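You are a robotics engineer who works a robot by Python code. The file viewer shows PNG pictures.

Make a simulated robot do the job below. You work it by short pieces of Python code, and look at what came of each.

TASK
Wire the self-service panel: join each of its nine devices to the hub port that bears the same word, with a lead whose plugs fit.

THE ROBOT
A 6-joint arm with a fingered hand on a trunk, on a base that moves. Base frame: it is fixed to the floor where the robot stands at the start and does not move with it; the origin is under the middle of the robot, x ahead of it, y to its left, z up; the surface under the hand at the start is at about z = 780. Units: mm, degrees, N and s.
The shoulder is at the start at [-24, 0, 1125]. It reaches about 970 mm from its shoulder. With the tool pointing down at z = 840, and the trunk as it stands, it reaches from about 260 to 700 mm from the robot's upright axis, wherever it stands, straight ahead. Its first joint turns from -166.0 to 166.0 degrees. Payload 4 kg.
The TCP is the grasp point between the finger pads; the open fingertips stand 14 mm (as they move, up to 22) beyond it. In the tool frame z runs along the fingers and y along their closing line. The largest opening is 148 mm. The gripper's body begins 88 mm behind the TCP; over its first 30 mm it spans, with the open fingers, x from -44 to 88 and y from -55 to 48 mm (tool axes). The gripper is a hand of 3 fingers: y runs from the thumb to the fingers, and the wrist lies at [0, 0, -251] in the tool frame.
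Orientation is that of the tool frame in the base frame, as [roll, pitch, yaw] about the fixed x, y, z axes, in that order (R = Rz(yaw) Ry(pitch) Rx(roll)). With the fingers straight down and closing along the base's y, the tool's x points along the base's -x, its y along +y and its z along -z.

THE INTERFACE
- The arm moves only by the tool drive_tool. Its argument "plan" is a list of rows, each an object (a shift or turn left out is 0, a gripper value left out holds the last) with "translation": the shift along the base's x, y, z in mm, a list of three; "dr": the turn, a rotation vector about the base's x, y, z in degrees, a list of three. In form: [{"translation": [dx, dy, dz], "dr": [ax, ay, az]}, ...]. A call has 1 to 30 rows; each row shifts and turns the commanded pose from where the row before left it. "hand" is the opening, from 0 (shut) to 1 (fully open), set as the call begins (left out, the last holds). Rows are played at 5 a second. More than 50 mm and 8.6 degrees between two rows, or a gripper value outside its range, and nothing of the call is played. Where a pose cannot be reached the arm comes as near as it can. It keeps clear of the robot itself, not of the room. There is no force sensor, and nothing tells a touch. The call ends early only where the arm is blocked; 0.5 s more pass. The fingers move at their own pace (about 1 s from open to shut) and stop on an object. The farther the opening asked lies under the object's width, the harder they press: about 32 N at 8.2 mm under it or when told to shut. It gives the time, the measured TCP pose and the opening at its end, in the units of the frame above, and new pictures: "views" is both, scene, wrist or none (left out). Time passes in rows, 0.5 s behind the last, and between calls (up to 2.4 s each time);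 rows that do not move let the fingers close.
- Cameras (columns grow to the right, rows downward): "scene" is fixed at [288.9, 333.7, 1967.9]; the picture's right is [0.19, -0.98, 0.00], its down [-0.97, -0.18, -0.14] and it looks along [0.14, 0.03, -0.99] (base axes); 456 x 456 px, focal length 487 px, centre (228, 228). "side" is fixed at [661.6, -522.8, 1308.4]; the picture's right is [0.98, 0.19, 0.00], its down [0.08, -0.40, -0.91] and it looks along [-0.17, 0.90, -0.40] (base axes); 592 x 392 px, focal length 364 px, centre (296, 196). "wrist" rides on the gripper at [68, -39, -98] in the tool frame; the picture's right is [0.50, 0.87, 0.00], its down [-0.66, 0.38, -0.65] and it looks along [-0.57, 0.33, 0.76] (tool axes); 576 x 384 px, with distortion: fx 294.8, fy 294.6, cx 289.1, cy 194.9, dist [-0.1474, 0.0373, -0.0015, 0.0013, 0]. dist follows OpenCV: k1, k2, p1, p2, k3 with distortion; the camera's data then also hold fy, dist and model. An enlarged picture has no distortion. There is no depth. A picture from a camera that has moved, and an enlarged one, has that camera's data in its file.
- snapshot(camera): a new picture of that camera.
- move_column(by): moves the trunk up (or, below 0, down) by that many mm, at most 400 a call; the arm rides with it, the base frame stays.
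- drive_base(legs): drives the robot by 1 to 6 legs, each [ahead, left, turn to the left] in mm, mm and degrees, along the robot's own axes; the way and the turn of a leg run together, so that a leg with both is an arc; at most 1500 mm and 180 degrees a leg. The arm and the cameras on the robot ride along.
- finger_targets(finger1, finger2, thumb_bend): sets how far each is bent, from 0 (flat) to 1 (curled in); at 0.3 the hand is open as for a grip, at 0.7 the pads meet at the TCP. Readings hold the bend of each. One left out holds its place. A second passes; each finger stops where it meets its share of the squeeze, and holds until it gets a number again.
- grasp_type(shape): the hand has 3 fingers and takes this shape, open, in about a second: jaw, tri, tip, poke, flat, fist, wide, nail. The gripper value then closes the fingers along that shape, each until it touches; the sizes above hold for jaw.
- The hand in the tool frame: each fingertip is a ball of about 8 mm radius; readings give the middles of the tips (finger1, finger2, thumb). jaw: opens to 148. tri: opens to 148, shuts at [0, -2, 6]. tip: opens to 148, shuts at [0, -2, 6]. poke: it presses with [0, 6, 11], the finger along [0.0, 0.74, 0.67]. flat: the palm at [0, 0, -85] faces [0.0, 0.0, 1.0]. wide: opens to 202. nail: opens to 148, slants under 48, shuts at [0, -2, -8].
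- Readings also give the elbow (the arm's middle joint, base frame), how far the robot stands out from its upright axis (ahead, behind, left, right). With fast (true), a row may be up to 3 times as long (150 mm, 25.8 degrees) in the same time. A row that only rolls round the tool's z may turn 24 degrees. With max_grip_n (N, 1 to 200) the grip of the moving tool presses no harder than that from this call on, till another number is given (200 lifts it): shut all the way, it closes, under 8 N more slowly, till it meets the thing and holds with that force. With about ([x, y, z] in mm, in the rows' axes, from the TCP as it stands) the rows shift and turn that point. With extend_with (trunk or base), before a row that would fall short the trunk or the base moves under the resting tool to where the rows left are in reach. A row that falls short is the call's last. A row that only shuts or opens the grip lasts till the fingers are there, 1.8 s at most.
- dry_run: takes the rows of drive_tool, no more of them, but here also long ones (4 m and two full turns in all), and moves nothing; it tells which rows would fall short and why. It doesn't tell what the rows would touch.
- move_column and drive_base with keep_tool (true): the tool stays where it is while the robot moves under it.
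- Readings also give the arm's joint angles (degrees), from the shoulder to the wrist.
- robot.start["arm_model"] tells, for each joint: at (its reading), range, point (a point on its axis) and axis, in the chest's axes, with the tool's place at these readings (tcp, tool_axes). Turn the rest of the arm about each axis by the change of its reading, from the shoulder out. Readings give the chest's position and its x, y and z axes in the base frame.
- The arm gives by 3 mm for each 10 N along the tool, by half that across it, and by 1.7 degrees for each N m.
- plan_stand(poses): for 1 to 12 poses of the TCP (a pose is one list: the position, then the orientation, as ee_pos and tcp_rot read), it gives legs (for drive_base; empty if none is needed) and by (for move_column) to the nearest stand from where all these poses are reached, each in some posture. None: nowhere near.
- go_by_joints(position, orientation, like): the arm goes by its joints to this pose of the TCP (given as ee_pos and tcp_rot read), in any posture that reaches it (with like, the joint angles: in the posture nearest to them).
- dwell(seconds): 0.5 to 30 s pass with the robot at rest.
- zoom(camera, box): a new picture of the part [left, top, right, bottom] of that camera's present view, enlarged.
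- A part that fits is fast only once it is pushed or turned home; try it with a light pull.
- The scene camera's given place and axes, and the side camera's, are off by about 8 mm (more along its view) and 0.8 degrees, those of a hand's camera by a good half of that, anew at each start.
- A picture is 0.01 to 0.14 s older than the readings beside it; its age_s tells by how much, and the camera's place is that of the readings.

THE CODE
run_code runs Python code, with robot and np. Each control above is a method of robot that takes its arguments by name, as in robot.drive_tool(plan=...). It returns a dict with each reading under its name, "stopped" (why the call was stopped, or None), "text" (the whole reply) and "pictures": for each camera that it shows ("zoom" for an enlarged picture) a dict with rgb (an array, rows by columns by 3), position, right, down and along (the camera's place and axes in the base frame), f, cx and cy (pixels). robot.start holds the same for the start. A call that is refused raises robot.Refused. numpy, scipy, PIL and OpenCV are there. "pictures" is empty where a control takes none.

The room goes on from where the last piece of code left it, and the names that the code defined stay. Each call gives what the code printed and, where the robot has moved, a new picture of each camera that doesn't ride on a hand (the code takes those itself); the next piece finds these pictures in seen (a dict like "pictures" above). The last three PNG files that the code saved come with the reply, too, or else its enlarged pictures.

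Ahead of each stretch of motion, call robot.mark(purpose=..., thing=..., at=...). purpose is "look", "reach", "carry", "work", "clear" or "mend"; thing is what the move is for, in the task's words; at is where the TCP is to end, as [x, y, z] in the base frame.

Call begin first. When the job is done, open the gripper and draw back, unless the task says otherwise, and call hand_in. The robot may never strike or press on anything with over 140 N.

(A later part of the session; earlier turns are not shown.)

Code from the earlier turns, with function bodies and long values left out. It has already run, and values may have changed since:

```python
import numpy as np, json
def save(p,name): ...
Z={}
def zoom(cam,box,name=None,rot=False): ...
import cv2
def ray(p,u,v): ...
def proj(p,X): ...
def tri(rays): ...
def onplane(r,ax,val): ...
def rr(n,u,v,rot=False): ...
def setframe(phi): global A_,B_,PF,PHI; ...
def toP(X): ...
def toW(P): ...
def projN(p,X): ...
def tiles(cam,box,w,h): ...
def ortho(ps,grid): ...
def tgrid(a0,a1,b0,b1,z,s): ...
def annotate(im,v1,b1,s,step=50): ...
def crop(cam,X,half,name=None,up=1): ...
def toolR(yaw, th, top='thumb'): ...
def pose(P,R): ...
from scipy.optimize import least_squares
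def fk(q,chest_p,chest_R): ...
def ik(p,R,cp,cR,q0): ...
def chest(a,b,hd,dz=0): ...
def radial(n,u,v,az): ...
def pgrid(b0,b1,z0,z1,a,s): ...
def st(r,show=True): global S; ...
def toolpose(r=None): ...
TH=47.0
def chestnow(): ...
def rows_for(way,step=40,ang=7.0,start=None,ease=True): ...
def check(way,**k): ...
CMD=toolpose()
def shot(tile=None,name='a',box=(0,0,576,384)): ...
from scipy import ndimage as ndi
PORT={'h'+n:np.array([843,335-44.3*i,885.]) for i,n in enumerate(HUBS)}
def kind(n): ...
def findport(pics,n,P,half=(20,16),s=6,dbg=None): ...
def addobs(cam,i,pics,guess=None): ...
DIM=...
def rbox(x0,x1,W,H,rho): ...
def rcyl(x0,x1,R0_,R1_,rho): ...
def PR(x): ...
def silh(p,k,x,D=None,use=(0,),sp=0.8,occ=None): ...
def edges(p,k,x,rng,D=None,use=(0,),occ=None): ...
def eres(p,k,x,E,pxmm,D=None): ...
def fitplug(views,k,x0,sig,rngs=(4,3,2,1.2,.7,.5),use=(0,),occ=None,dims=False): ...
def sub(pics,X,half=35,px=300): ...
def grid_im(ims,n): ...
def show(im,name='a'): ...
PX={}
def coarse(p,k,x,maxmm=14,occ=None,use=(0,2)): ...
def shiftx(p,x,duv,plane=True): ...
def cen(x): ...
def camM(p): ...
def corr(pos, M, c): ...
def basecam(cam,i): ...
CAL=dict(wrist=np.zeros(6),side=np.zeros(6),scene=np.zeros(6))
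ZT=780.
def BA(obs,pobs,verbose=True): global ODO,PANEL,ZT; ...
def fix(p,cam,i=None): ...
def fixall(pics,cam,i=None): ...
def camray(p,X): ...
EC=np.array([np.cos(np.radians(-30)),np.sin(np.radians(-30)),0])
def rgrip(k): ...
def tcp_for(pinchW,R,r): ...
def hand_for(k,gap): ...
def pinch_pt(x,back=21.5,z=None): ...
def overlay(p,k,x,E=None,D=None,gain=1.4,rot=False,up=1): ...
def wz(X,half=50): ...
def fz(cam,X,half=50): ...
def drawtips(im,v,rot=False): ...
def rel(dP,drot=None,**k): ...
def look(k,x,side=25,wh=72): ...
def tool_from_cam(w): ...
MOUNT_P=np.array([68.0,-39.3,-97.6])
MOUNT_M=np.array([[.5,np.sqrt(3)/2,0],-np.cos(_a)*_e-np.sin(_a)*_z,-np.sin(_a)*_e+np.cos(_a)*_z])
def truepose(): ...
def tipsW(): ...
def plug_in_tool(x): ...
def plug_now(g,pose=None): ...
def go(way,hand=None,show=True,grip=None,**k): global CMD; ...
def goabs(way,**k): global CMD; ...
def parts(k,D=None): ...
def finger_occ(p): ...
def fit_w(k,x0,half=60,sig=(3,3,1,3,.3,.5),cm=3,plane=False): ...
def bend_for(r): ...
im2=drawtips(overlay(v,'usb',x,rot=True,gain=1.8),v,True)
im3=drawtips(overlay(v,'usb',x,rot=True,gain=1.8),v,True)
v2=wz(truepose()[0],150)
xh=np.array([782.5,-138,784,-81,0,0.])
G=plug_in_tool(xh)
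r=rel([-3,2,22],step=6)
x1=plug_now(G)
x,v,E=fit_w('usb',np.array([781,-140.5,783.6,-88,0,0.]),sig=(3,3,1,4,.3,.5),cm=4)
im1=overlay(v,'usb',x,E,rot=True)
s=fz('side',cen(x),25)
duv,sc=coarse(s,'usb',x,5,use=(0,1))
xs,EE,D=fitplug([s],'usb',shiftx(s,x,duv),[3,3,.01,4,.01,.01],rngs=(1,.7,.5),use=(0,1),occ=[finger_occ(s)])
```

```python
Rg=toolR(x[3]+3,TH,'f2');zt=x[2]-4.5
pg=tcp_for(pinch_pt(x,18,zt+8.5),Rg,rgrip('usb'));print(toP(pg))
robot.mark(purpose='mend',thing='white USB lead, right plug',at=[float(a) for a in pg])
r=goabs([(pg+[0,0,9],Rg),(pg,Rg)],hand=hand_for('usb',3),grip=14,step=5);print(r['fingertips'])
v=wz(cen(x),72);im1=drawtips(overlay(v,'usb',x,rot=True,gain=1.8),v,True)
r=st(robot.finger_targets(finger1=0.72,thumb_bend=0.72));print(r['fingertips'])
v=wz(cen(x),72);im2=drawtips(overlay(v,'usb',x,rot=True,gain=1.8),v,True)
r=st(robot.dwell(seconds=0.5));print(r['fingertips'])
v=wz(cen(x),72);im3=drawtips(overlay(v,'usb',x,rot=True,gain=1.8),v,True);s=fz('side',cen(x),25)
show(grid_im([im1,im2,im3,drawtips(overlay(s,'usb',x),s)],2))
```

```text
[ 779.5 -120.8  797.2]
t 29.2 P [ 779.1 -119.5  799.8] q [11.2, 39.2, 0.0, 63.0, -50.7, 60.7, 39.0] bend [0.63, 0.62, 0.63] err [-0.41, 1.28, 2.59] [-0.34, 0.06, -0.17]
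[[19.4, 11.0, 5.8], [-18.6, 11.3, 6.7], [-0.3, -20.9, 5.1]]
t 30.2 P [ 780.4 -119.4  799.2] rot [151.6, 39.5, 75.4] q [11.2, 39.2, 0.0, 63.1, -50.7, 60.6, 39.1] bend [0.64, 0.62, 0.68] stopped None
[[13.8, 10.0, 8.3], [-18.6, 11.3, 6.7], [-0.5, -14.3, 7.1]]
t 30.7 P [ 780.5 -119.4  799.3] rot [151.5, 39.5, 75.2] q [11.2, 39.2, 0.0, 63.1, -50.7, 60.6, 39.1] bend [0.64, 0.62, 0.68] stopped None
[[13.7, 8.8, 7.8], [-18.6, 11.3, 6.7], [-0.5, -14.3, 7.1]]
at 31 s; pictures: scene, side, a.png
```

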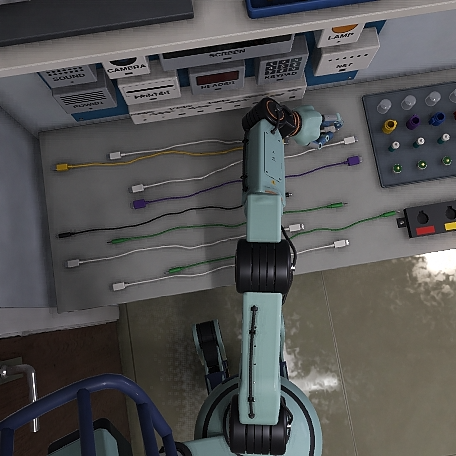

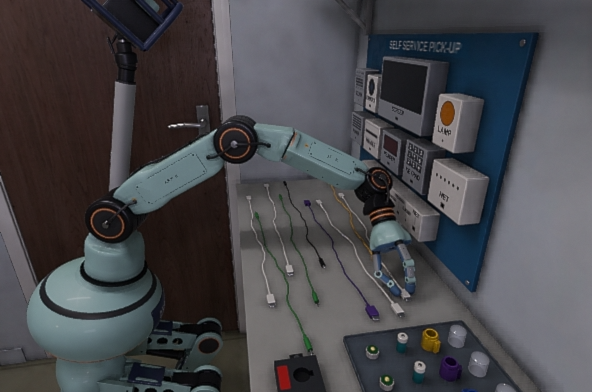

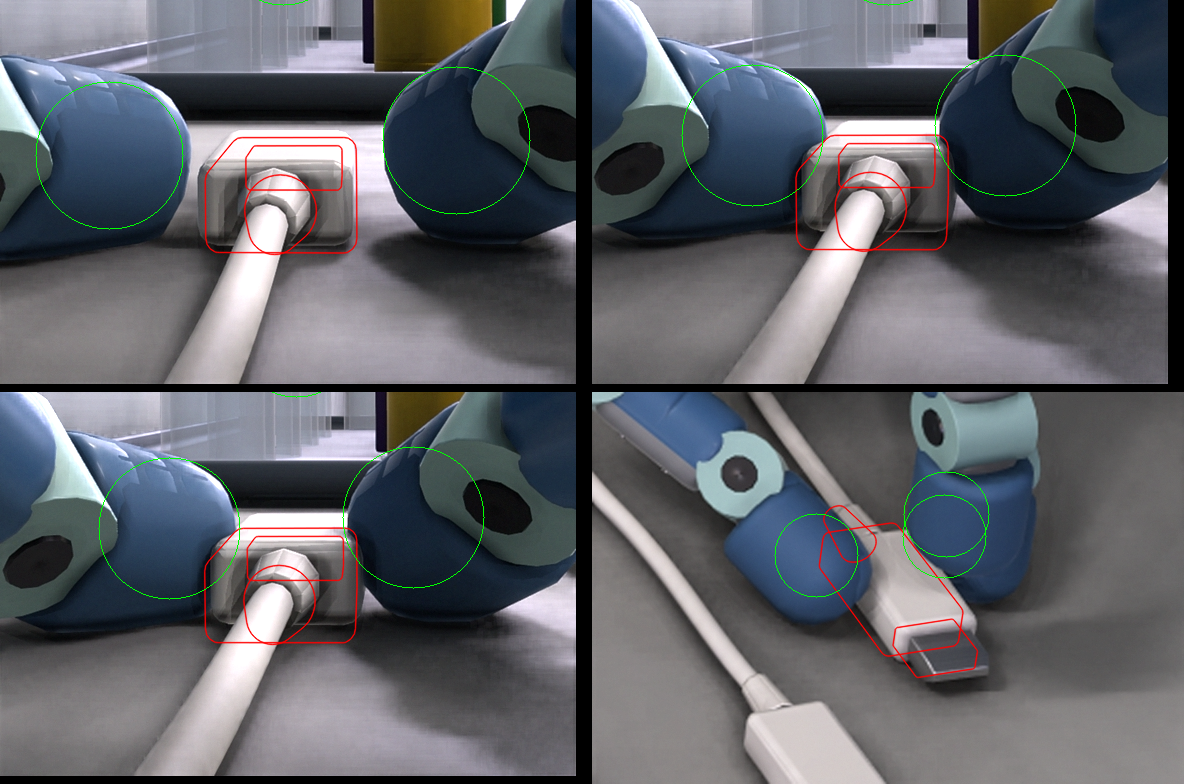

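```python
G=plug_in_tool(x+np.array([-.5,-2,2,0,0,0]))
robot.mark(purpose='carry',thing='white USB lead, right plug',at=[float(a) for a in CMD[0]+[0,0,20]])
r=rel([-2,1,20],step=7);print(r['fingertips'],r['opening'])
x1=plug_now(G);v=wz(cen(x1),72);im1=drawtips(overlay(v,'usb',x1,rot=True,gain=1.8),v,True);s=fz('side',cen(x1),25);im2=drawtips(overlay(s,'usb',x1),s)
show(grid_im([im1,im2],2))
```

```text
t 31.7 P [ 778.2 -118.9  818.6] q [11.3, 37.6, 0.0, 62.7, -49.8, 61.8, 37.3] bend [0.64, 0.62, 0.68] err [0.73, 0.88, 1.38] [-0.24, -0.1, -0.14]
[[15.1, 9.0, 8.1], [-18.6, 11.3, 6.7], [0.3, -15.4, 8.8]] 13.3
at 32 s; pictures: scene, side, a.png
```

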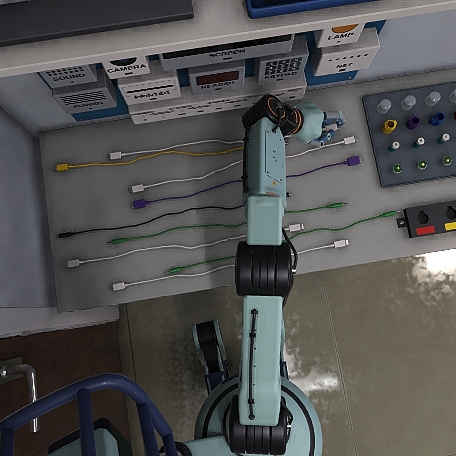

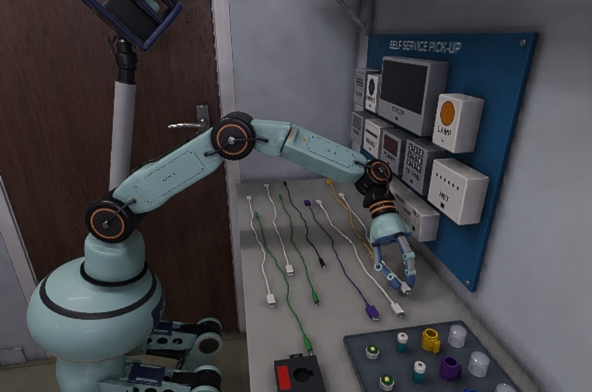

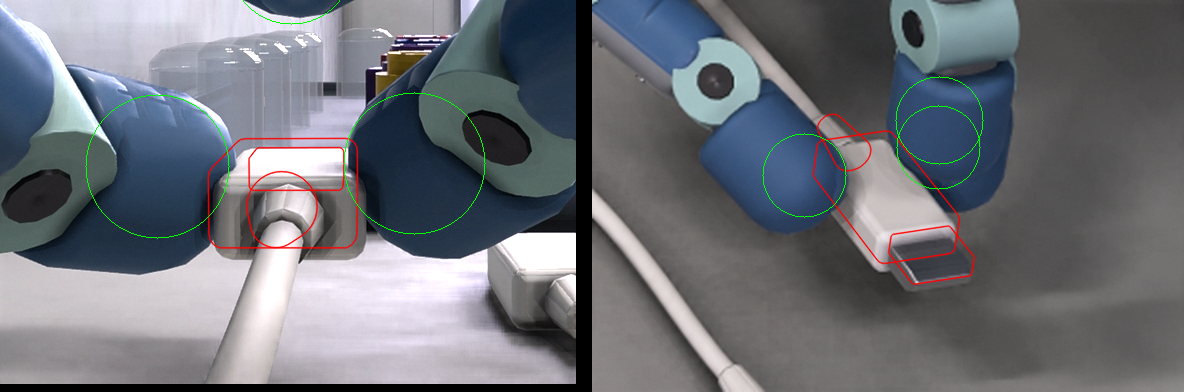

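```python
def fit_held(k,x0,side=True,sig=(2,2,2,4,4,4),cm=3,wh=60,name='a',rngs=(1.2,.8,.5,.3)):
    v=wz(cen(x0),wh);oc=finger_occ(v);duv,sc=coarse(v,k,x0,cm,use=(0,2),occ=oc);x2=shiftx(v,x0,duv,plane=False)
    x,EE,D=fitplug([v],k,x2,sig,rngs=rngs,occ=[oc]);ims=[overlay(v,k,x,EE[0][0],rot=True,gain=1.6)];xs=None
    if side:
        s=fz('side',cen(x),22);os_=finger_occ(s);duv,sc=coarse(s,k,x,4,use=(0,1),occ=os_);x2=shiftx(s,x,duv,plane=False)
        xs,EE,D=fitplug([s],k,x2,[1,1,1,3,3,2],rngs=(1.2,.8,.5),use=(0,1),occ=[os_]);ims.append(overlay(s,k,xs,EE[0][0]))
    show(grid_im(ims,2),name);return x,xs
xa,xs=fit_held('usb',x1+np.array([-1,0,-1.3,0,0,0]),name='a');print(xa,xs)
r=st(robot.finger_targets(finger2=0.72));print(r['fingertips'])
xb,xs=fit_held('usb',xa,name='b');print(xb,xs)
```

```text
[ 779.5 -138.7  802.   -87.6   -0.2    0.1] [ 779.6 -139.2  801.6  -87.3    0.2    0.3]
t 32.6 P [ 779.3 -119.1  819.1] rot [151.6, 39.5, 75.4] q [11.3, 37.7, 0.0, 62.7, -49.9, 61.8, 37.4] bend [0.64, 0.69, 0.69] stopped None
[[15.1, 9.0, 8.1], [-8.6, 5.2, 5.8], [0.2, -14.8, 9.0]]
[ 780.  -138.5  801.   -86.9   -1.5    3.9] [ 781.8 -140.   800.6  -84.     0.2    4.4]
at 33 s; pictures: scene, side, a.png, b.png
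```

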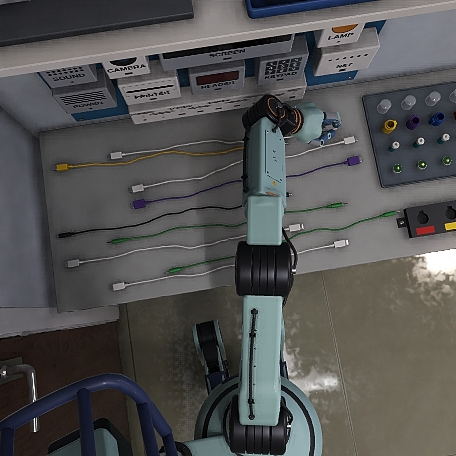

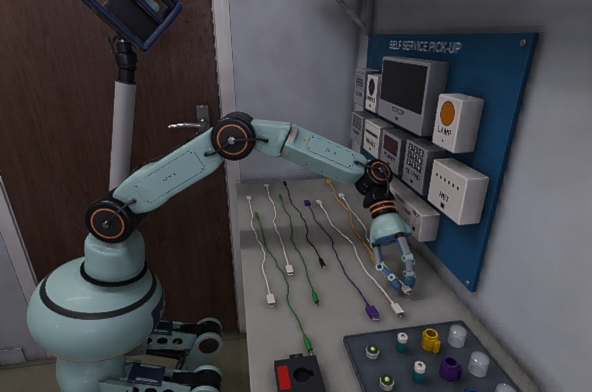

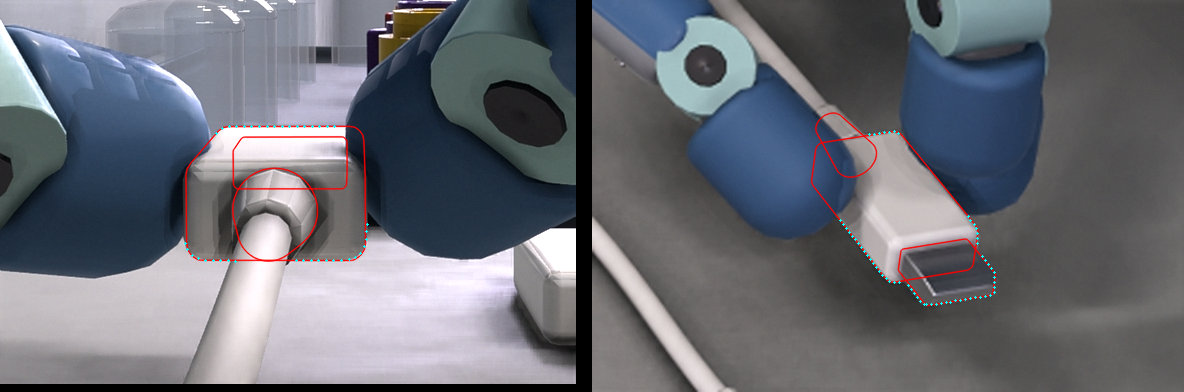

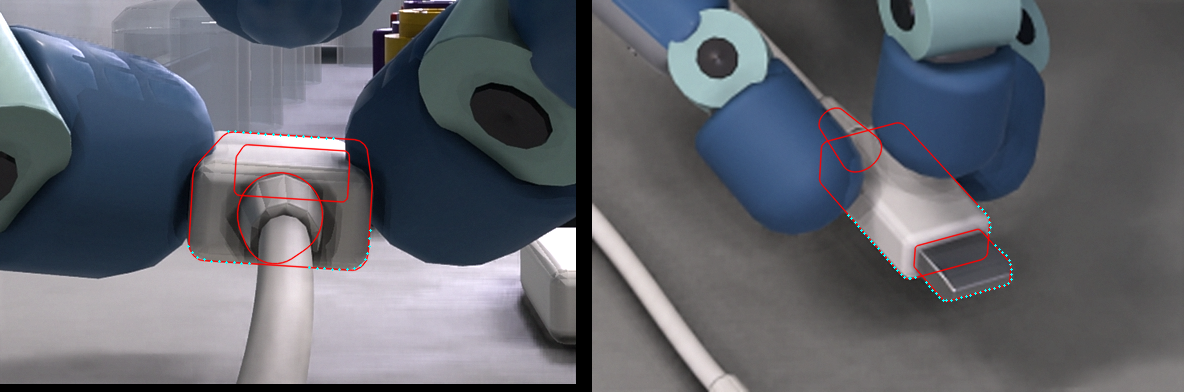

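```python
r=st(robot.dwell(seconds=2));print(r['fingertips'])
v,s=look('usb',xb,side=22,wh=60)
```

```text
t 34.6 P [ 779.3 -119.1  819.1] rot [151.6, 39.5, 75.4] q [11.3, 37.7, 0.0, 62.7, -49.9, 61.8, 37.4] bend [0.64, 0.7, 0.69] stopped None
[[15.1, 9.0, 8.1], [-7.5, 4.7, 5.0], [0.2, -14.8, 9.0]]
at 35 s; pictures: scene, side, a.png
```

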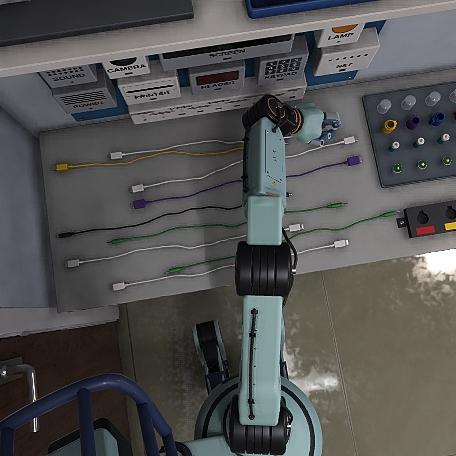

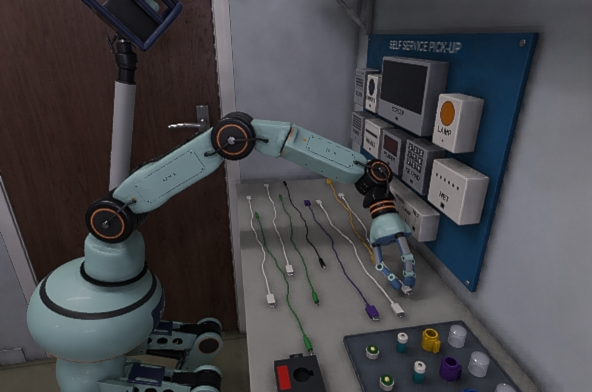

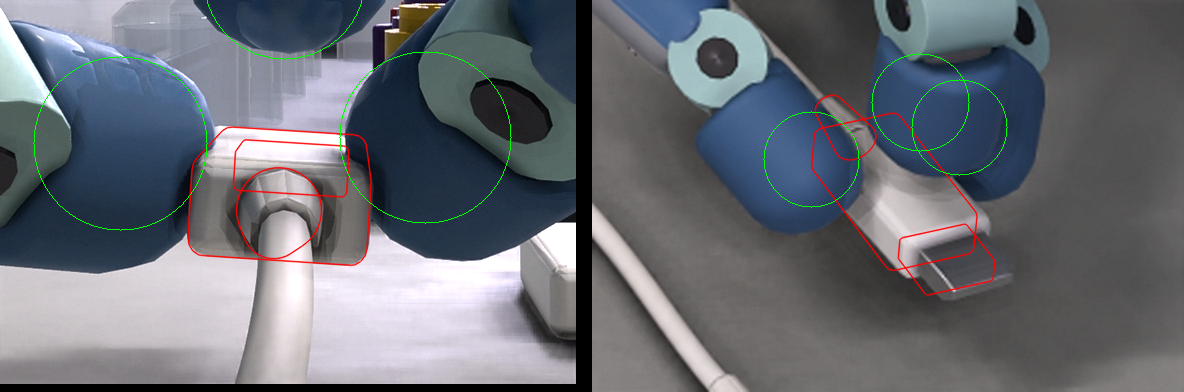

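```python
def fitjoint(views,k,x0,sig,uses,occ,rngs=(1.0,.7,.5,.35),offsig=1.5):
    x0=np.array(x0,float);y=np.r_[x0,np.zeros(3)];sig=np.array(sig,float)
    xv=lambda y,i:y[:6]+(np.r_[y[6:],0,0,0] if i else 0)
    if len(views)>1:
        duv,sc=coarse(views[1],k,x0,4,use=uses[1],occ=occ[1]);y[6:]=(shiftx(views[1],x0,duv,plane=False)-x0)[:3]
    for rng in rngs:
        EE=[edges(p,k,xv(y,i),rng*(1 if i==0 else 1.3),None,uses[i],occ[i]) for i,p in enumerate(views)]
        def f(y):
            fs=max(.08,rng*.15);r=np.concatenate([eres(p,k,xv(y,i),E,pm)*(1.5 if i==0 else 1) for i,(p,(E,pm)) in enumerate(zip(views,EE))])
            r=np.sign(r)*fs*np.sqrt(np.log1p((r/fs)**2))/0.3
            return np.r_[r,(y[:6]-x0)/sig,y[6:]/offsig]
        y=least_squares(f,y).x
    return y[:6],xv(y,1),EE
def fit_held(k,x0,side=True,sig=(2,2,2,4,4,4),cm=3,wh=60,name='a',rngs=(1.2,.8,.5,.3)):
    v=wz(cen(x0),wh);oc=finger_occ(v);duv,sc=coarse(v,k,x0,cm,use=(0,2),occ=oc);x2=shiftx(v,x0,duv,plane=False)
    views=[v];occ=[oc];uses=[(0,)]
    if side:
        s=fz('side',cen(x0),22);views.append(s);occ.append(finger_occ(s));uses.append((0,1))
    x,xs,EE=fitjoint(views,k,x2,sig,uses,occ,rngs)
    ims=[overlay(v,k,x,EE[0][0],rot=True,gain=1.6)]+([overlay(s,k,xs,EE[1][0])] if side else [])
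    if name: show(grid_im(ims,2),name)
    return x,xs,ims
xb[3]=-84.5;xh,xs,_=fit_held('usb',xb,name='b');print(xh,xs)
G=plug_in_tool(xh)
def tool_for(x,g):
    t,Rp=PR(x);R=Rp@g[1].T;return t-R@g[0],R
def at_port(n,s,dz=0,db=0,roll=0):
    P=PORT[n];return np.array([P[0]-DIM[kind(n)]['tl']-s,P[1]+db,P[2]+dz,-0.15,0,roll])
way=[tool_for([765,-75,850,-58,0,2],G),tool_for([770,40,882,-20,0,0],G),tool_for(at_port('hPRINTER',25,-3.5),G)]
print(check(way,step=35,ang=6))
robot.mark(purpose='carry',thing='white USB lead to hub port PRINTER',at=[float(a) for a in way[-1][0]])
r=goabs(way,step=35,ang=6);print(r['fingertips'])
x1=plug_now(G);v,s=look('usb',x1,side=30)
d=shot(None,'c')
```

```text
[ 781.7 -139.4  801.   -82.8   -0.9    4.9] [ 781.9 -139.9  800.6  -82.8   -0.9    4.9]
[[  11.    34.4   68.   -51.1   58.4   37.     0.   773.4 -111.8  825.2  747.4   70.6  995.6]
 [  10.3   29.3   75.4  -53.5   53.8   35.9    0.   766.6  -97.1  839.1  723.4   83.2 1008.3]
 [   9.5   24.8   81.5  -55.7   49.5   34.3    0.   760.7  -82.1  851.6  700.8   94.4 1019.7]
 [   8.9   21.    86.7  -57.8   45.4   32.5    0.   756.1  -66.9  862.   679.9  104.  1029.2]
 [   8.4   17.6   91.2  -59.7   41.2   30.5    0.   752.9  -51.6  869.8  660.7  111.8 1036.5]
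 [   8.    14.5   95.4  -61.4   36.9   28.5    0.   749.8  -35.9  876.7  641.7  117.9 1043. ]
 [   7.7   11.6   99.   -62.8   32.5   26.     0.   746.9  -19.6  882.9  624.   123.  1049. ]
 [   7.5    9.   102.1  -63.7   28.2   22.9    0.   744.8   -3.1  888.5  608.5  126.8 1054.4]
 [   7.3    7.   104.5  -63.7   24.    19.     0.   744.2   13.7  893.1  595.7  129.5 1059. ]
 [   7.3    5.5  106.1  -62.3   19.8   13.6    0.   745.8   30.4  896.7  586.7  131.  1062.7]
 [   7.3    4.7  106.8  -58.5   15.7    5.7    0.   750.2   46.9  899.1  582.1  131.4 1065.3]
 [   7.5    4.5  106.7  -49.8   11.7   -6.8    0.   757.6   63.9  900.8  581.6  130.5 1067. ]
 [   7.5    4.9  105.9  -31.1    8.6  -29.2    0.   767.3   81.7  902.1  585.4  129.8 1068.3]
 [   7.5    5.9  104.2   -0.2    7.7  -63.7    0.   779.2   99.9  902.9  593.3  128.9 1069.1]
 [   7.5    6.5  103.3   12.2    8.2  -77.6    0.   784.6  107.2  903.   597.7  128.5 1069.1]]
t 38.1 P [782.9 107.  903.1] q [7.3, 6.5, 0.0, 102.9, 8.7, 8.6, -74.3] bend [0.68, 0.71, 0.7] err [-1.68, -0.16, 0.16] [-0.4, 0.28, -0.01]
[[11.5, 4.0, 6.1], [-5.4, 3.0, 4.0], [0.5, -11.2, 8.0]]
at 38 s; pictures: scene, side, b.png, a.png, c.png
```

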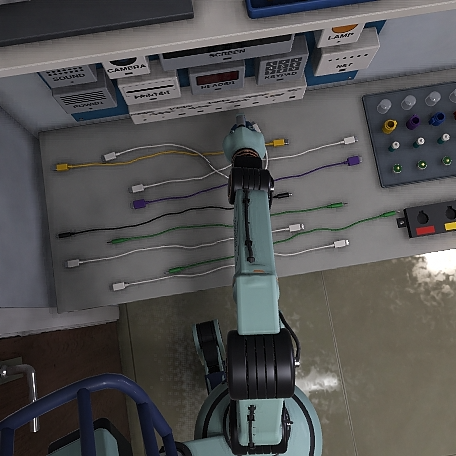

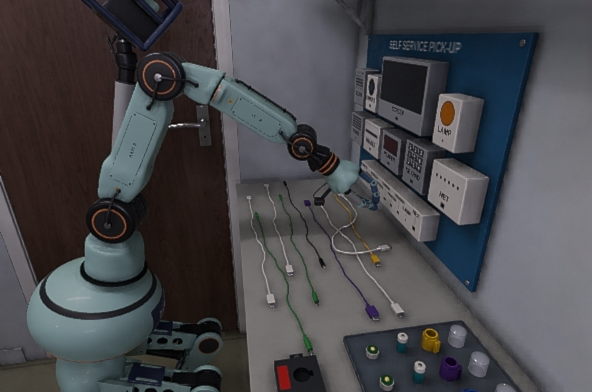

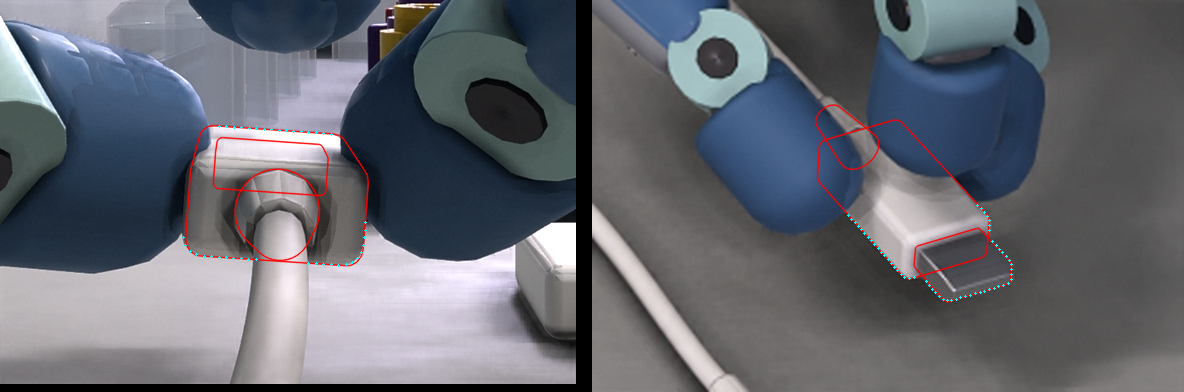

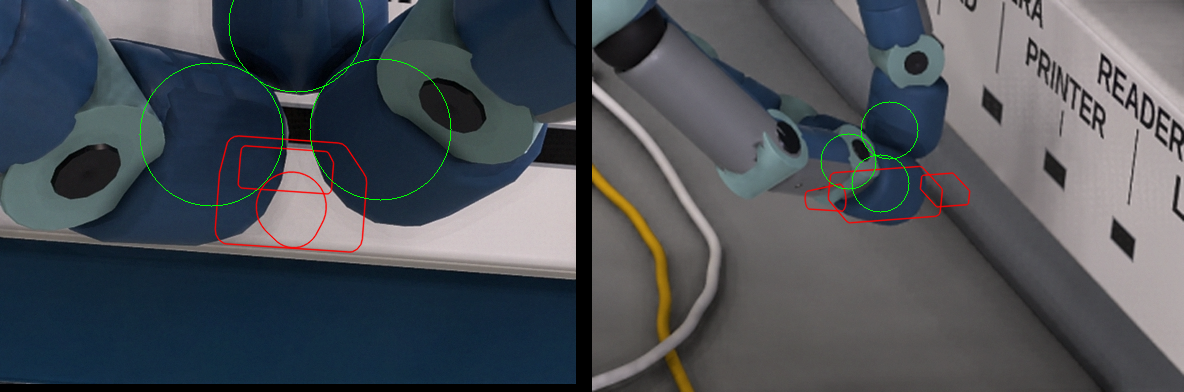

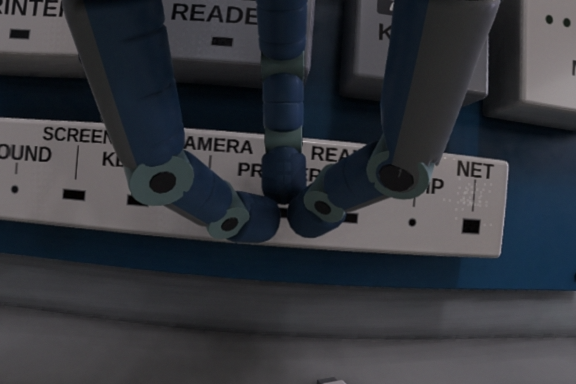

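```python
def tmap(name='a',a0=420,a1=880,b0=-300,b1=640,s=1.6,z=None):
    T=fixall(tiles('scene',[30,70,440,320],114,114),'scene')
    im=ortho(T,tgrid(a0,a1,b0,b1,z or ZT+4,s));show(annotate(np.clip(im*1.5,0,255).astype(np.uint8),a1,b1,s),name)
tmap()
z=fz('side',toW([750,120,800]),60);show(np.clip(z['rgb']*1.4,0,255).astype(np.uint8),'b')
z=fz('side',truepose()[0]+toW([-20,0,30]),45);show(np.clip(z['rgb']*1.4,0,255).astype(np.uint8),'c');Z['cl2']=z
```

```text
at 38 s; pictures: a.png, b.png, c.png
```

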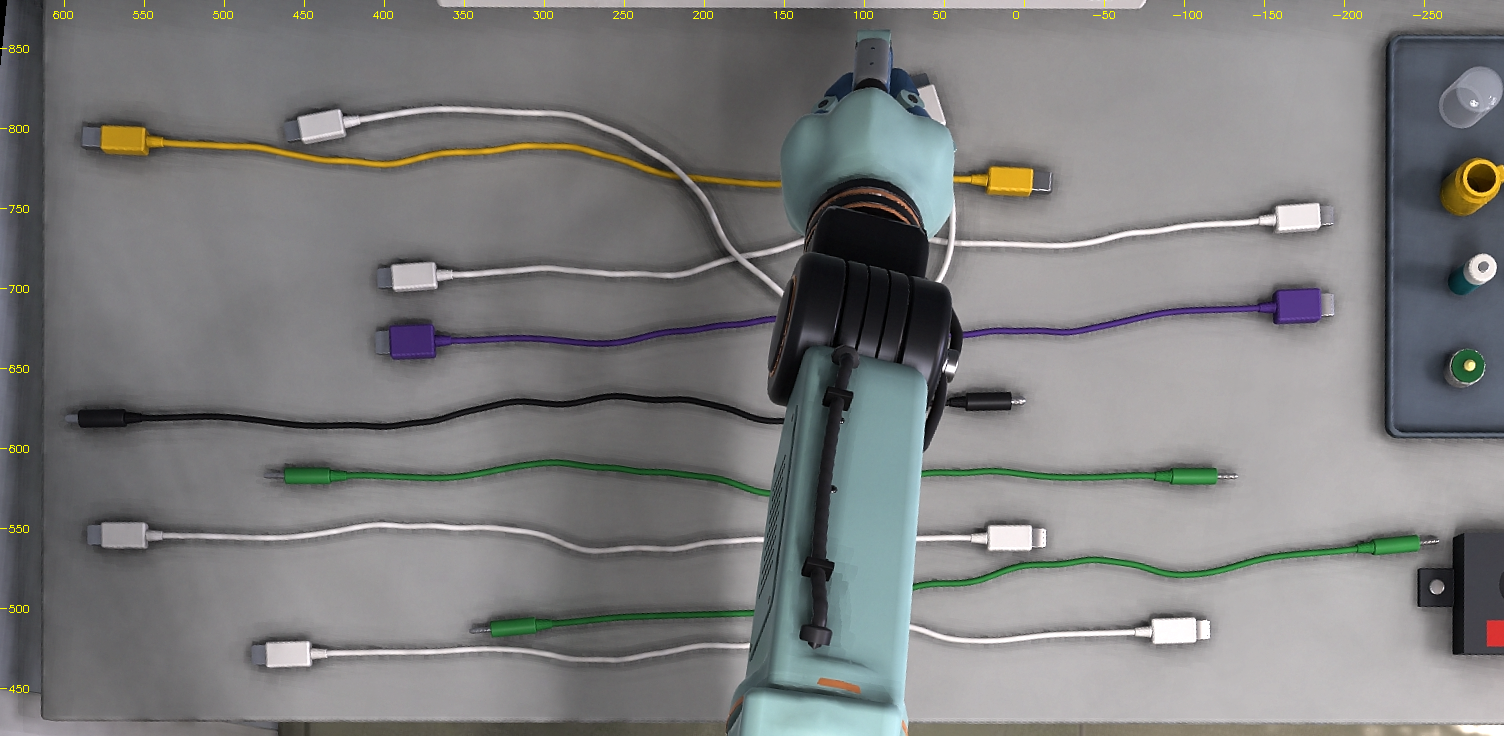

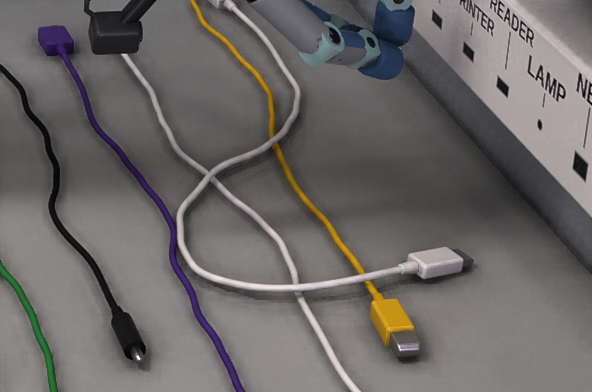

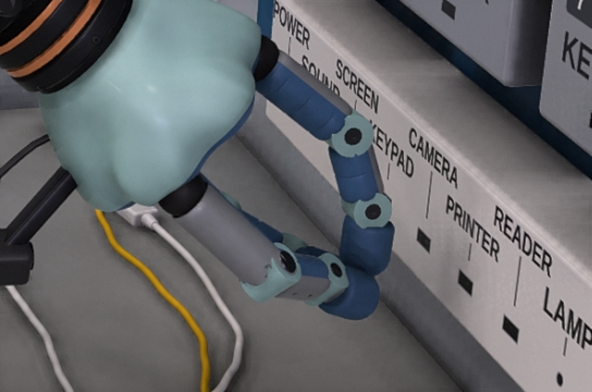

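```python
def tool_from_fixed(v):
    pos,M=corr(MOUNT_P,MOUNT_M,CAL['wrist']);R=camM(v).T@M;return v['position']-R@pos,R
v=Z['g3'];p,R=tool_from_fixed(v);print(toP(p))
def occ_of(v):
    c=cv2.GaussianBlur(np.asarray(v['rgb']).astype(np.float32),(0,0),1.5)
    m=((c[...,2]-c[...,0])>0.28*c[...,2]+2)&((c[...,1]-c[...,0])>0.10*c[...,1]+1)&(c[...,2]>=c[...,1]);m=ndi.binary_dilation(ndi.binary_opening(m),iterations=5);H,W=m.shape
    return lambda u:(not(0<=u[0]<W-1 and 0<=u[1]<H-1)) or m[int(round(u[1])),int(round(u[0]))]
x0=np.array([787,-140.5,800,-86,0,38.]);oc=occ_of(v);duv,sc=coarse(v,'usb',x0,5,occ=oc,use=(0,2));x2=shiftx(v,x0,duv,plane=False)
x,EE,D=fitplug([v],'usb',x2,[2,2,2,3,3,6],rngs=(1.5,1,.7,.5),occ=[oc],use=(0,2));print(x)
t,Rp=PR(x)
for nm,tip,az in [('f1',[6.7,6.0,7.2],30),('th',[-0.1,-12.2,9.2],-90)]:
    e=np.array([np.cos(np.radians(az)),np.sin(np.radians(az)),0]);zz=np.array([0,0,1.]);s_=np.radians(52)
    link=-np.sin(s_)*e+np.cos(s_)*zz;n=np.cos(s_)*e+np.sin(s_)*zz;lat=np.cross(link,n)
    f=lambda q:Rp.T@(p+R@q-t)
    print(nm,'ball',f(np.array(tip)),'nail corners',f(tip+8*n+8*link+4.5*lat),f(tip+8*n+8*link-4.5*lat))
show(overlay(v,'usb',x,EE[0][0],rot=True,gain=2,up=2))
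z=fz('side',tipsW()[1],14);show(np.clip(cv2.resize(z['rgb'],None,fx=1.5,fy=1.5)*1.8,0,255).astype(np.uint8),'b')
Z['cl2f']=Z['cl2'];p0,R0=truepose()
for nm,u,v_ in [('base',264,58),('pip',352,135),('dip',373,211),('tip',364,256)]:
    o,d=ray(Z['cl2'],u,v_);o=R0.T@(o-p0);d=R0.T@d;e=np.array([np.cos(np.radians(150)),np.sin(np.radians(150)),0]);nn=np.cross([0,0,1],e)
    off=0 if nm in('base','tip') else 9*np.sign(o@nn);X=o+d*(off-o@nn)/(d@nn);print(nm,round(X@e,1),round(X[2],1))
```

```text
[ 787.  -117.4  820.3]
[ 786.5 -140.4  802.6  -87.3    1.5   36.3]
f1 ball [-20.2  15.2   2.9] nail corners [-9.2 14.3 -2.1] [-14.1   6.9  -3.6]
th ball [-19.1  -2.5  11.2] nail corners [-13.7  -5.2   0.6] [-7.8 -5.1  7.4]
base 41.5 -85.0
pip 41.7 -38.4
dip 24.6 -8.8
tip 8.4 6.8
at 38 s; pictures: a.png, b.png
```

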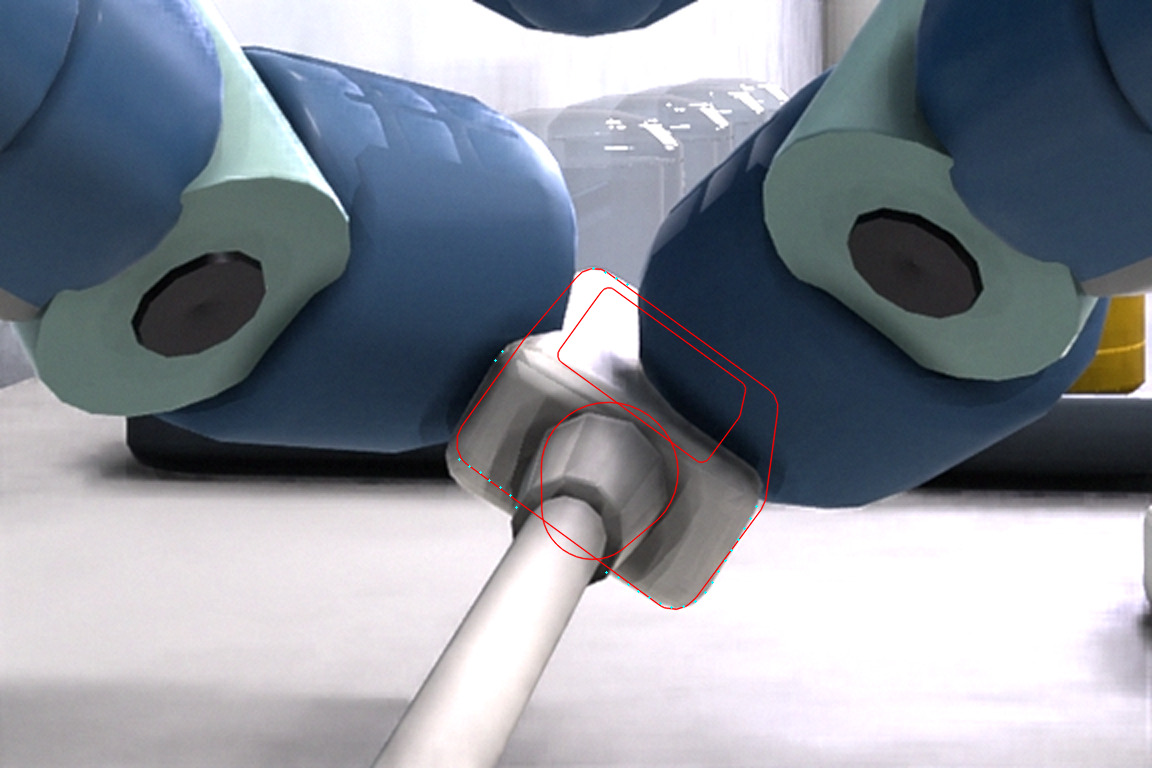

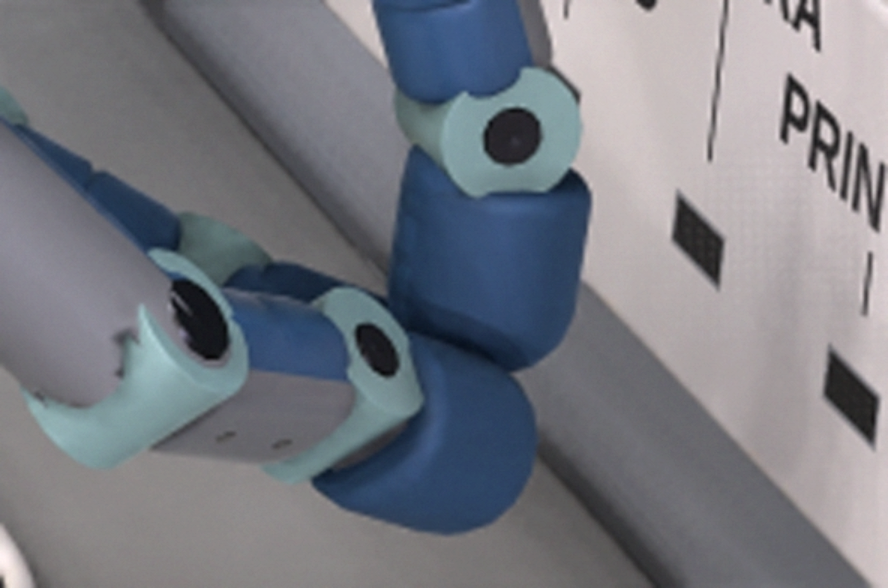

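```python
s=fz('side',toW([815,58,784]),22);x0=np.array([828,61,783.8,13,0,0.]);duv,sc=coarse(s,'usb',x0,10,use=(0,1,2));x,EE,D=fitplug([s],'usb',shiftx(s,x0,duv),[4,4,.01,8,2,2],rngs=(2,1.2,.7,.5),use=(0,1,2));print(x);im1=overlay(s,'usb',x,EE[0][0])
PX['1R']=x
Rg=toolR(x[3],42,'f2');pw=toW([752,48,860])
robot.mark(purpose='mend',thing='white USB lead, fallen plug',at=[float(a) for a in pw])
print(check([(pw,Rg)]))
r=goabs([(pw,Rg)],step=25)
r=st(robot.grasp_type(shape='nail'));print(r['fingertips'])
r=st(robot.drive_tool(plan=[dict(translation=[0,0,0])],hand=0.2));print(r['text'])
z=fz('side',truepose()[0]+toW([-20,0,25]),40);Z['n1']=z;im2=drawtips(np.clip(z['rgb']*1.6,0,255).astype(np.uint8),z)
v=wz(truepose()[0],150);im3=drawtips(np.clip(v['rgb'][::-1,::-1]*1.8,0,255).astype(np.uint8),v,True);Z['n1w']=v
show(grid_im([im1,im2,im3],2))
```

```text
[823.2  63.9 783.8  12.6  -3.7  -1.4]
[[  10.5    6.9  103.6   38.    11.2 -105.9    0.   778.5   96.1  895.   594.6  106.4 1065.4]
 [  15.8    8.2  103.2   55.2   19.2 -127.9    0.   767.5   76.1  880.4  590.5   66.4 1058.1]
 [  20.8   10.4  101.9   59.6   27.8 -137.3    0.   756.4   56.   865.8  588.4   26.9 1050. ]
 [  22.6   11.5  101.1   60.    31.1 -139.8    0.   752.    48.   860.   588.1   11.3 1046.5]]
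t 39.7 P [753.1  49.  861. ] q [22.6, 11.6, 0.0, 100.7, 60.4, 31.2, -139.7] bend [0.68, 0.71, 0.7] err [1.09, 1.02, 0.98] [0.35, -0.28, -0.1]
t 40.6 P [753.1  49.7 861.3] rot [155.2, 35.5, 175.6] q [22.7, 11.7, 0.0, 100.6, 60.4, 31.6, -140.1] bend [0.31, 0.31, 0.33] stopped None
[[70.1, 39.5, 7.6], [-69.4, 40.3, 7.7], [0.3, -80.6, 6.0]]
t 43.5 P [753.1  49.7 861.4] rot [155.2, 35.5, 175.6] q [22.7, 11.7, 0.0, 100.6, 60.4, 31.6, -140.1] bend [0.67, 0.67, 0.56] stopped None
time_s: 43.5
ee_pos: [686.7, 313.2, 861.4]
tcp_rot: [155.2, 35.5, 175.6]
opening: 30.0
shape: nail
bend: [0.67, 0.67, 0.56]
fingertips: [[20.3, 11.1, -8.1], [-19.7, 11.6, -8.0], [-0.6, -23.2, -8.5]]
joint angles: [22.7, 11.7, 0.0, 100.6, 60.4, 31.6, -140.1]
elbow: [242.7, 239.9, 1214.8]
joints allow a turn about the tool's z of: [310.0, -30.0]
trunk travel left (down, up): [-46.0, 271.0]
robot x, y, heading: [71.8, 217.8, 20.7]
stands out: [642.0, 314.0, 356.0, 260.0]
chest position: [26.7, 205.8, 896.4]
chest axes: [[0.9086, 0.3435, -0.2376], [-0.3536, 0.9354, 0.0], [0.2222, 0.084, 0.9714]]
at 44 s; pictures: scene, side, a.png
```

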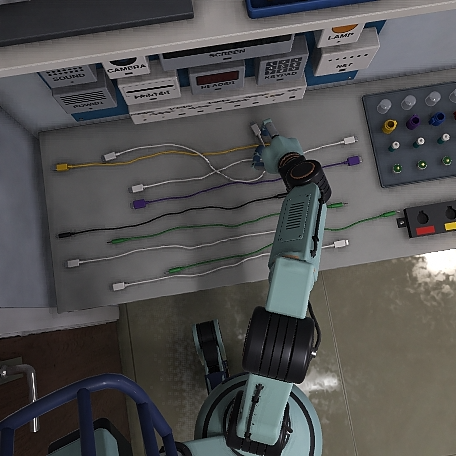

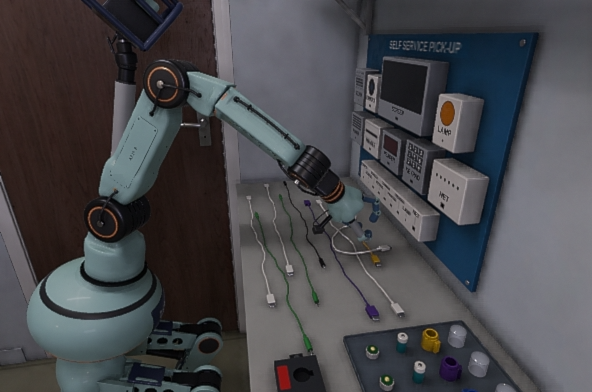

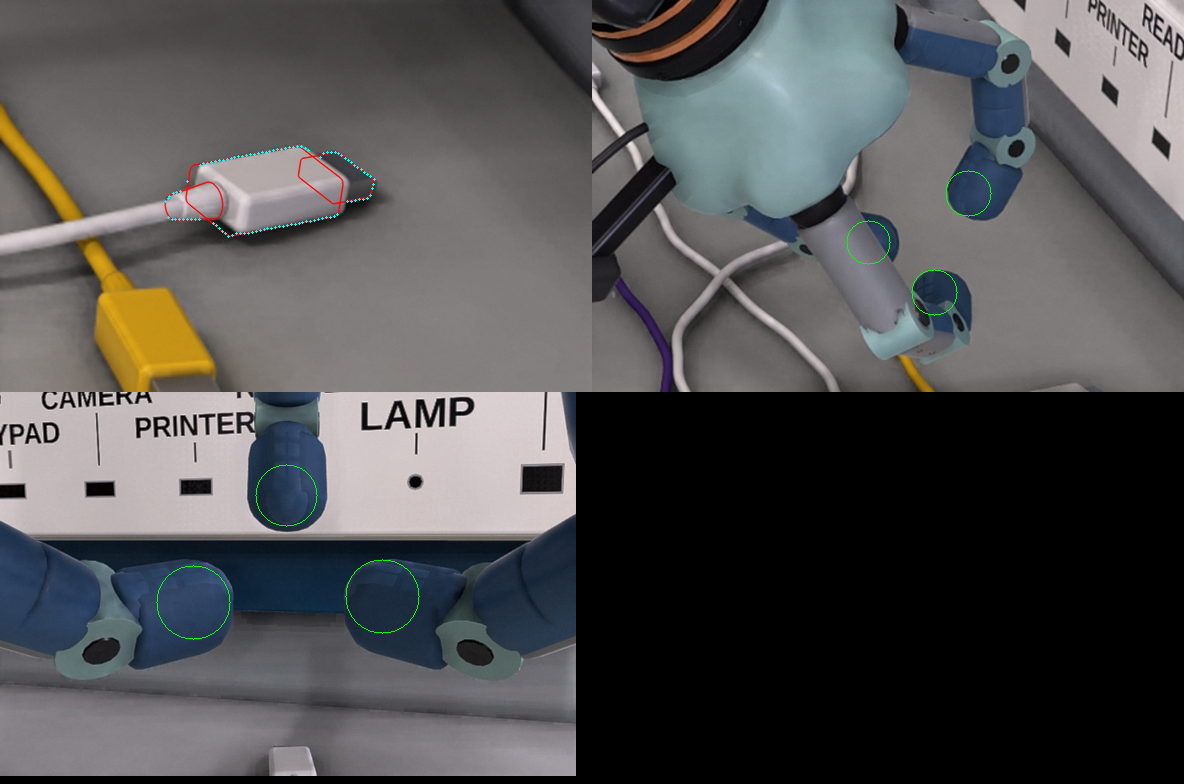

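```python
TH=46.
def tcp_nail(pinchW,R,r): return pinchW-R@(EC*r/2+np.array([0,0,-8.]))
x=PX['1R'].copy();x[4]=-2;x[5]=0
Rg=toolR(x[3],TH,'f2');pg=tcp_nail(pinch_pt(x,24,ZT+12.5),Rg,18);print(toP(pg))
pre=pg+[0,0,12]-12*PR(x)[1][:,0]
robot.mark(purpose='mend',thing='white USB lead, fallen plug',at=[float(a) for a in pg])
r=goabs([(toW([775,53,832]),Rg),(pre,Rg)],hand=0.18,step=18);print(r['fingertips'])
x,xs,ims=fit_held('usb',x,sig=(3,3,1,5,3,2),cm=5,name=None);print(x,xs)
v=wz(truepose()[0],150);z=fz('side',truepose()[0]+toW([-20,0,25]),50)
show(grid_im(ims+[drawtips(np.clip(v['rgb'][::-1,::-1]*1.8,0,255).astype(np.uint8),v,True),drawtips(np.clip(z['rgb']*1.6,0,255).astype(np.uint8),z)],2))
```

```text
[811.5  61.3 792.7]
t 45.2 P [798.9  58.4 804.6] q [19.4, 20.6, 0.0, 97.6, 76.9, 25.7, -155.3] bend [0.68, 0.68, 0.56] err [-0.96, -0.26, -0.52] [-0.32, 0.27, -0.3]
[[17.2, 10.8, -8.0], [-17.8, 10.6, -8.1], [0.1, -21.1, -8.3]]
[822.   63.2 785.7  10.1  -2.1   0.3] [822.8  62.4 784.9  10.1  -2.1   0.3]
at 45 s; pictures: scene, side, a.png
```

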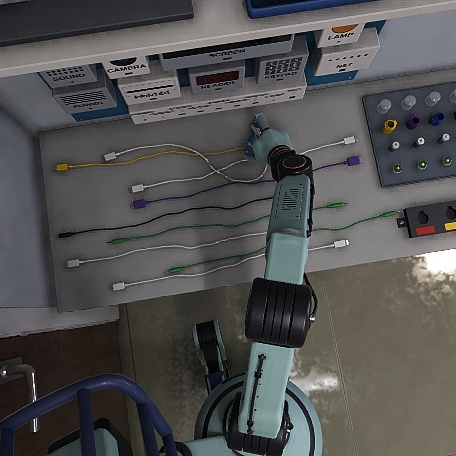

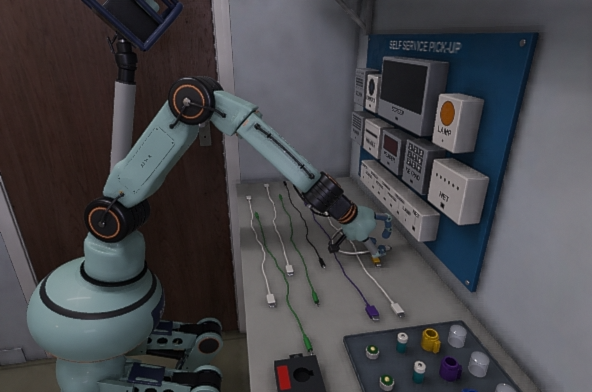

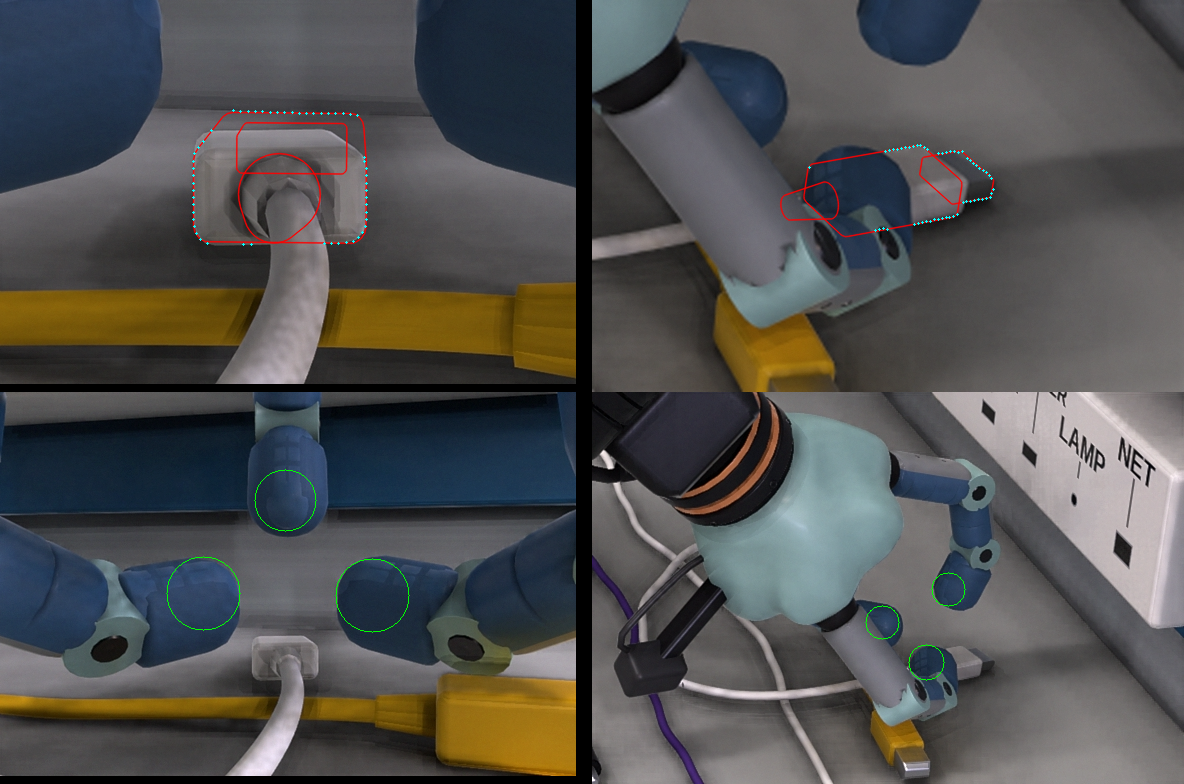

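```python
x=np.array([822.5,63.1,784.3,11.5,-5,0.]);
Rg=toolR(x[3],TH,'f2');pg=tcp_nail(pinch_pt(x,23,ZT+13.3),Rg,18);print(toP(pg))
r=goabs([(pg+[0,0,4],Rg),(pg,Rg)],step=7)
v=wz(cen(x),90);im1=drawtips(overlay(v,'usb',x,rot=True,gain=1.8),v,True)
r=st(robot.drive_tool(plan=[dict(translation=[0,0,0])],hand=0,max_grip_n=12));print(r['fingertips'],r['opening'])
v=wz(cen(x),90);im2=drawtips(overlay(v,'usb',x,rot=True,gain=1.8),v,True);s=fz('side',cen(x),30)
show(grid_im([im1,im2,drawtips(overlay(s,'usb',x),s)],2))
```

```text
[811.8  60.9 793.5]
t 46.3 P [812.1  60.4 793.9] q [18.6, 23.0, 0.0, 95.8, 79.7, 24.8, -157.1] bend [0.68, 0.68, 0.56] err [0.26, -0.52, 0.42] [0.02, -0.23, 0.25]
t 47.4 P [813.5  59.5 795.2] rot [152.3, 38.7, 172.5] q [18.6, 22.9, 0.0, 95.8, 79.7, 24.8, -157.1] bend [0.7, 0.75, 0.58] stopped None
[[14.4, 8.3, -8.0], [-5.8, 3.7, -6.7], [0.0, -19.0, -8.3]] 12.4
at 47 s; pictures: scene, side, a.png
```

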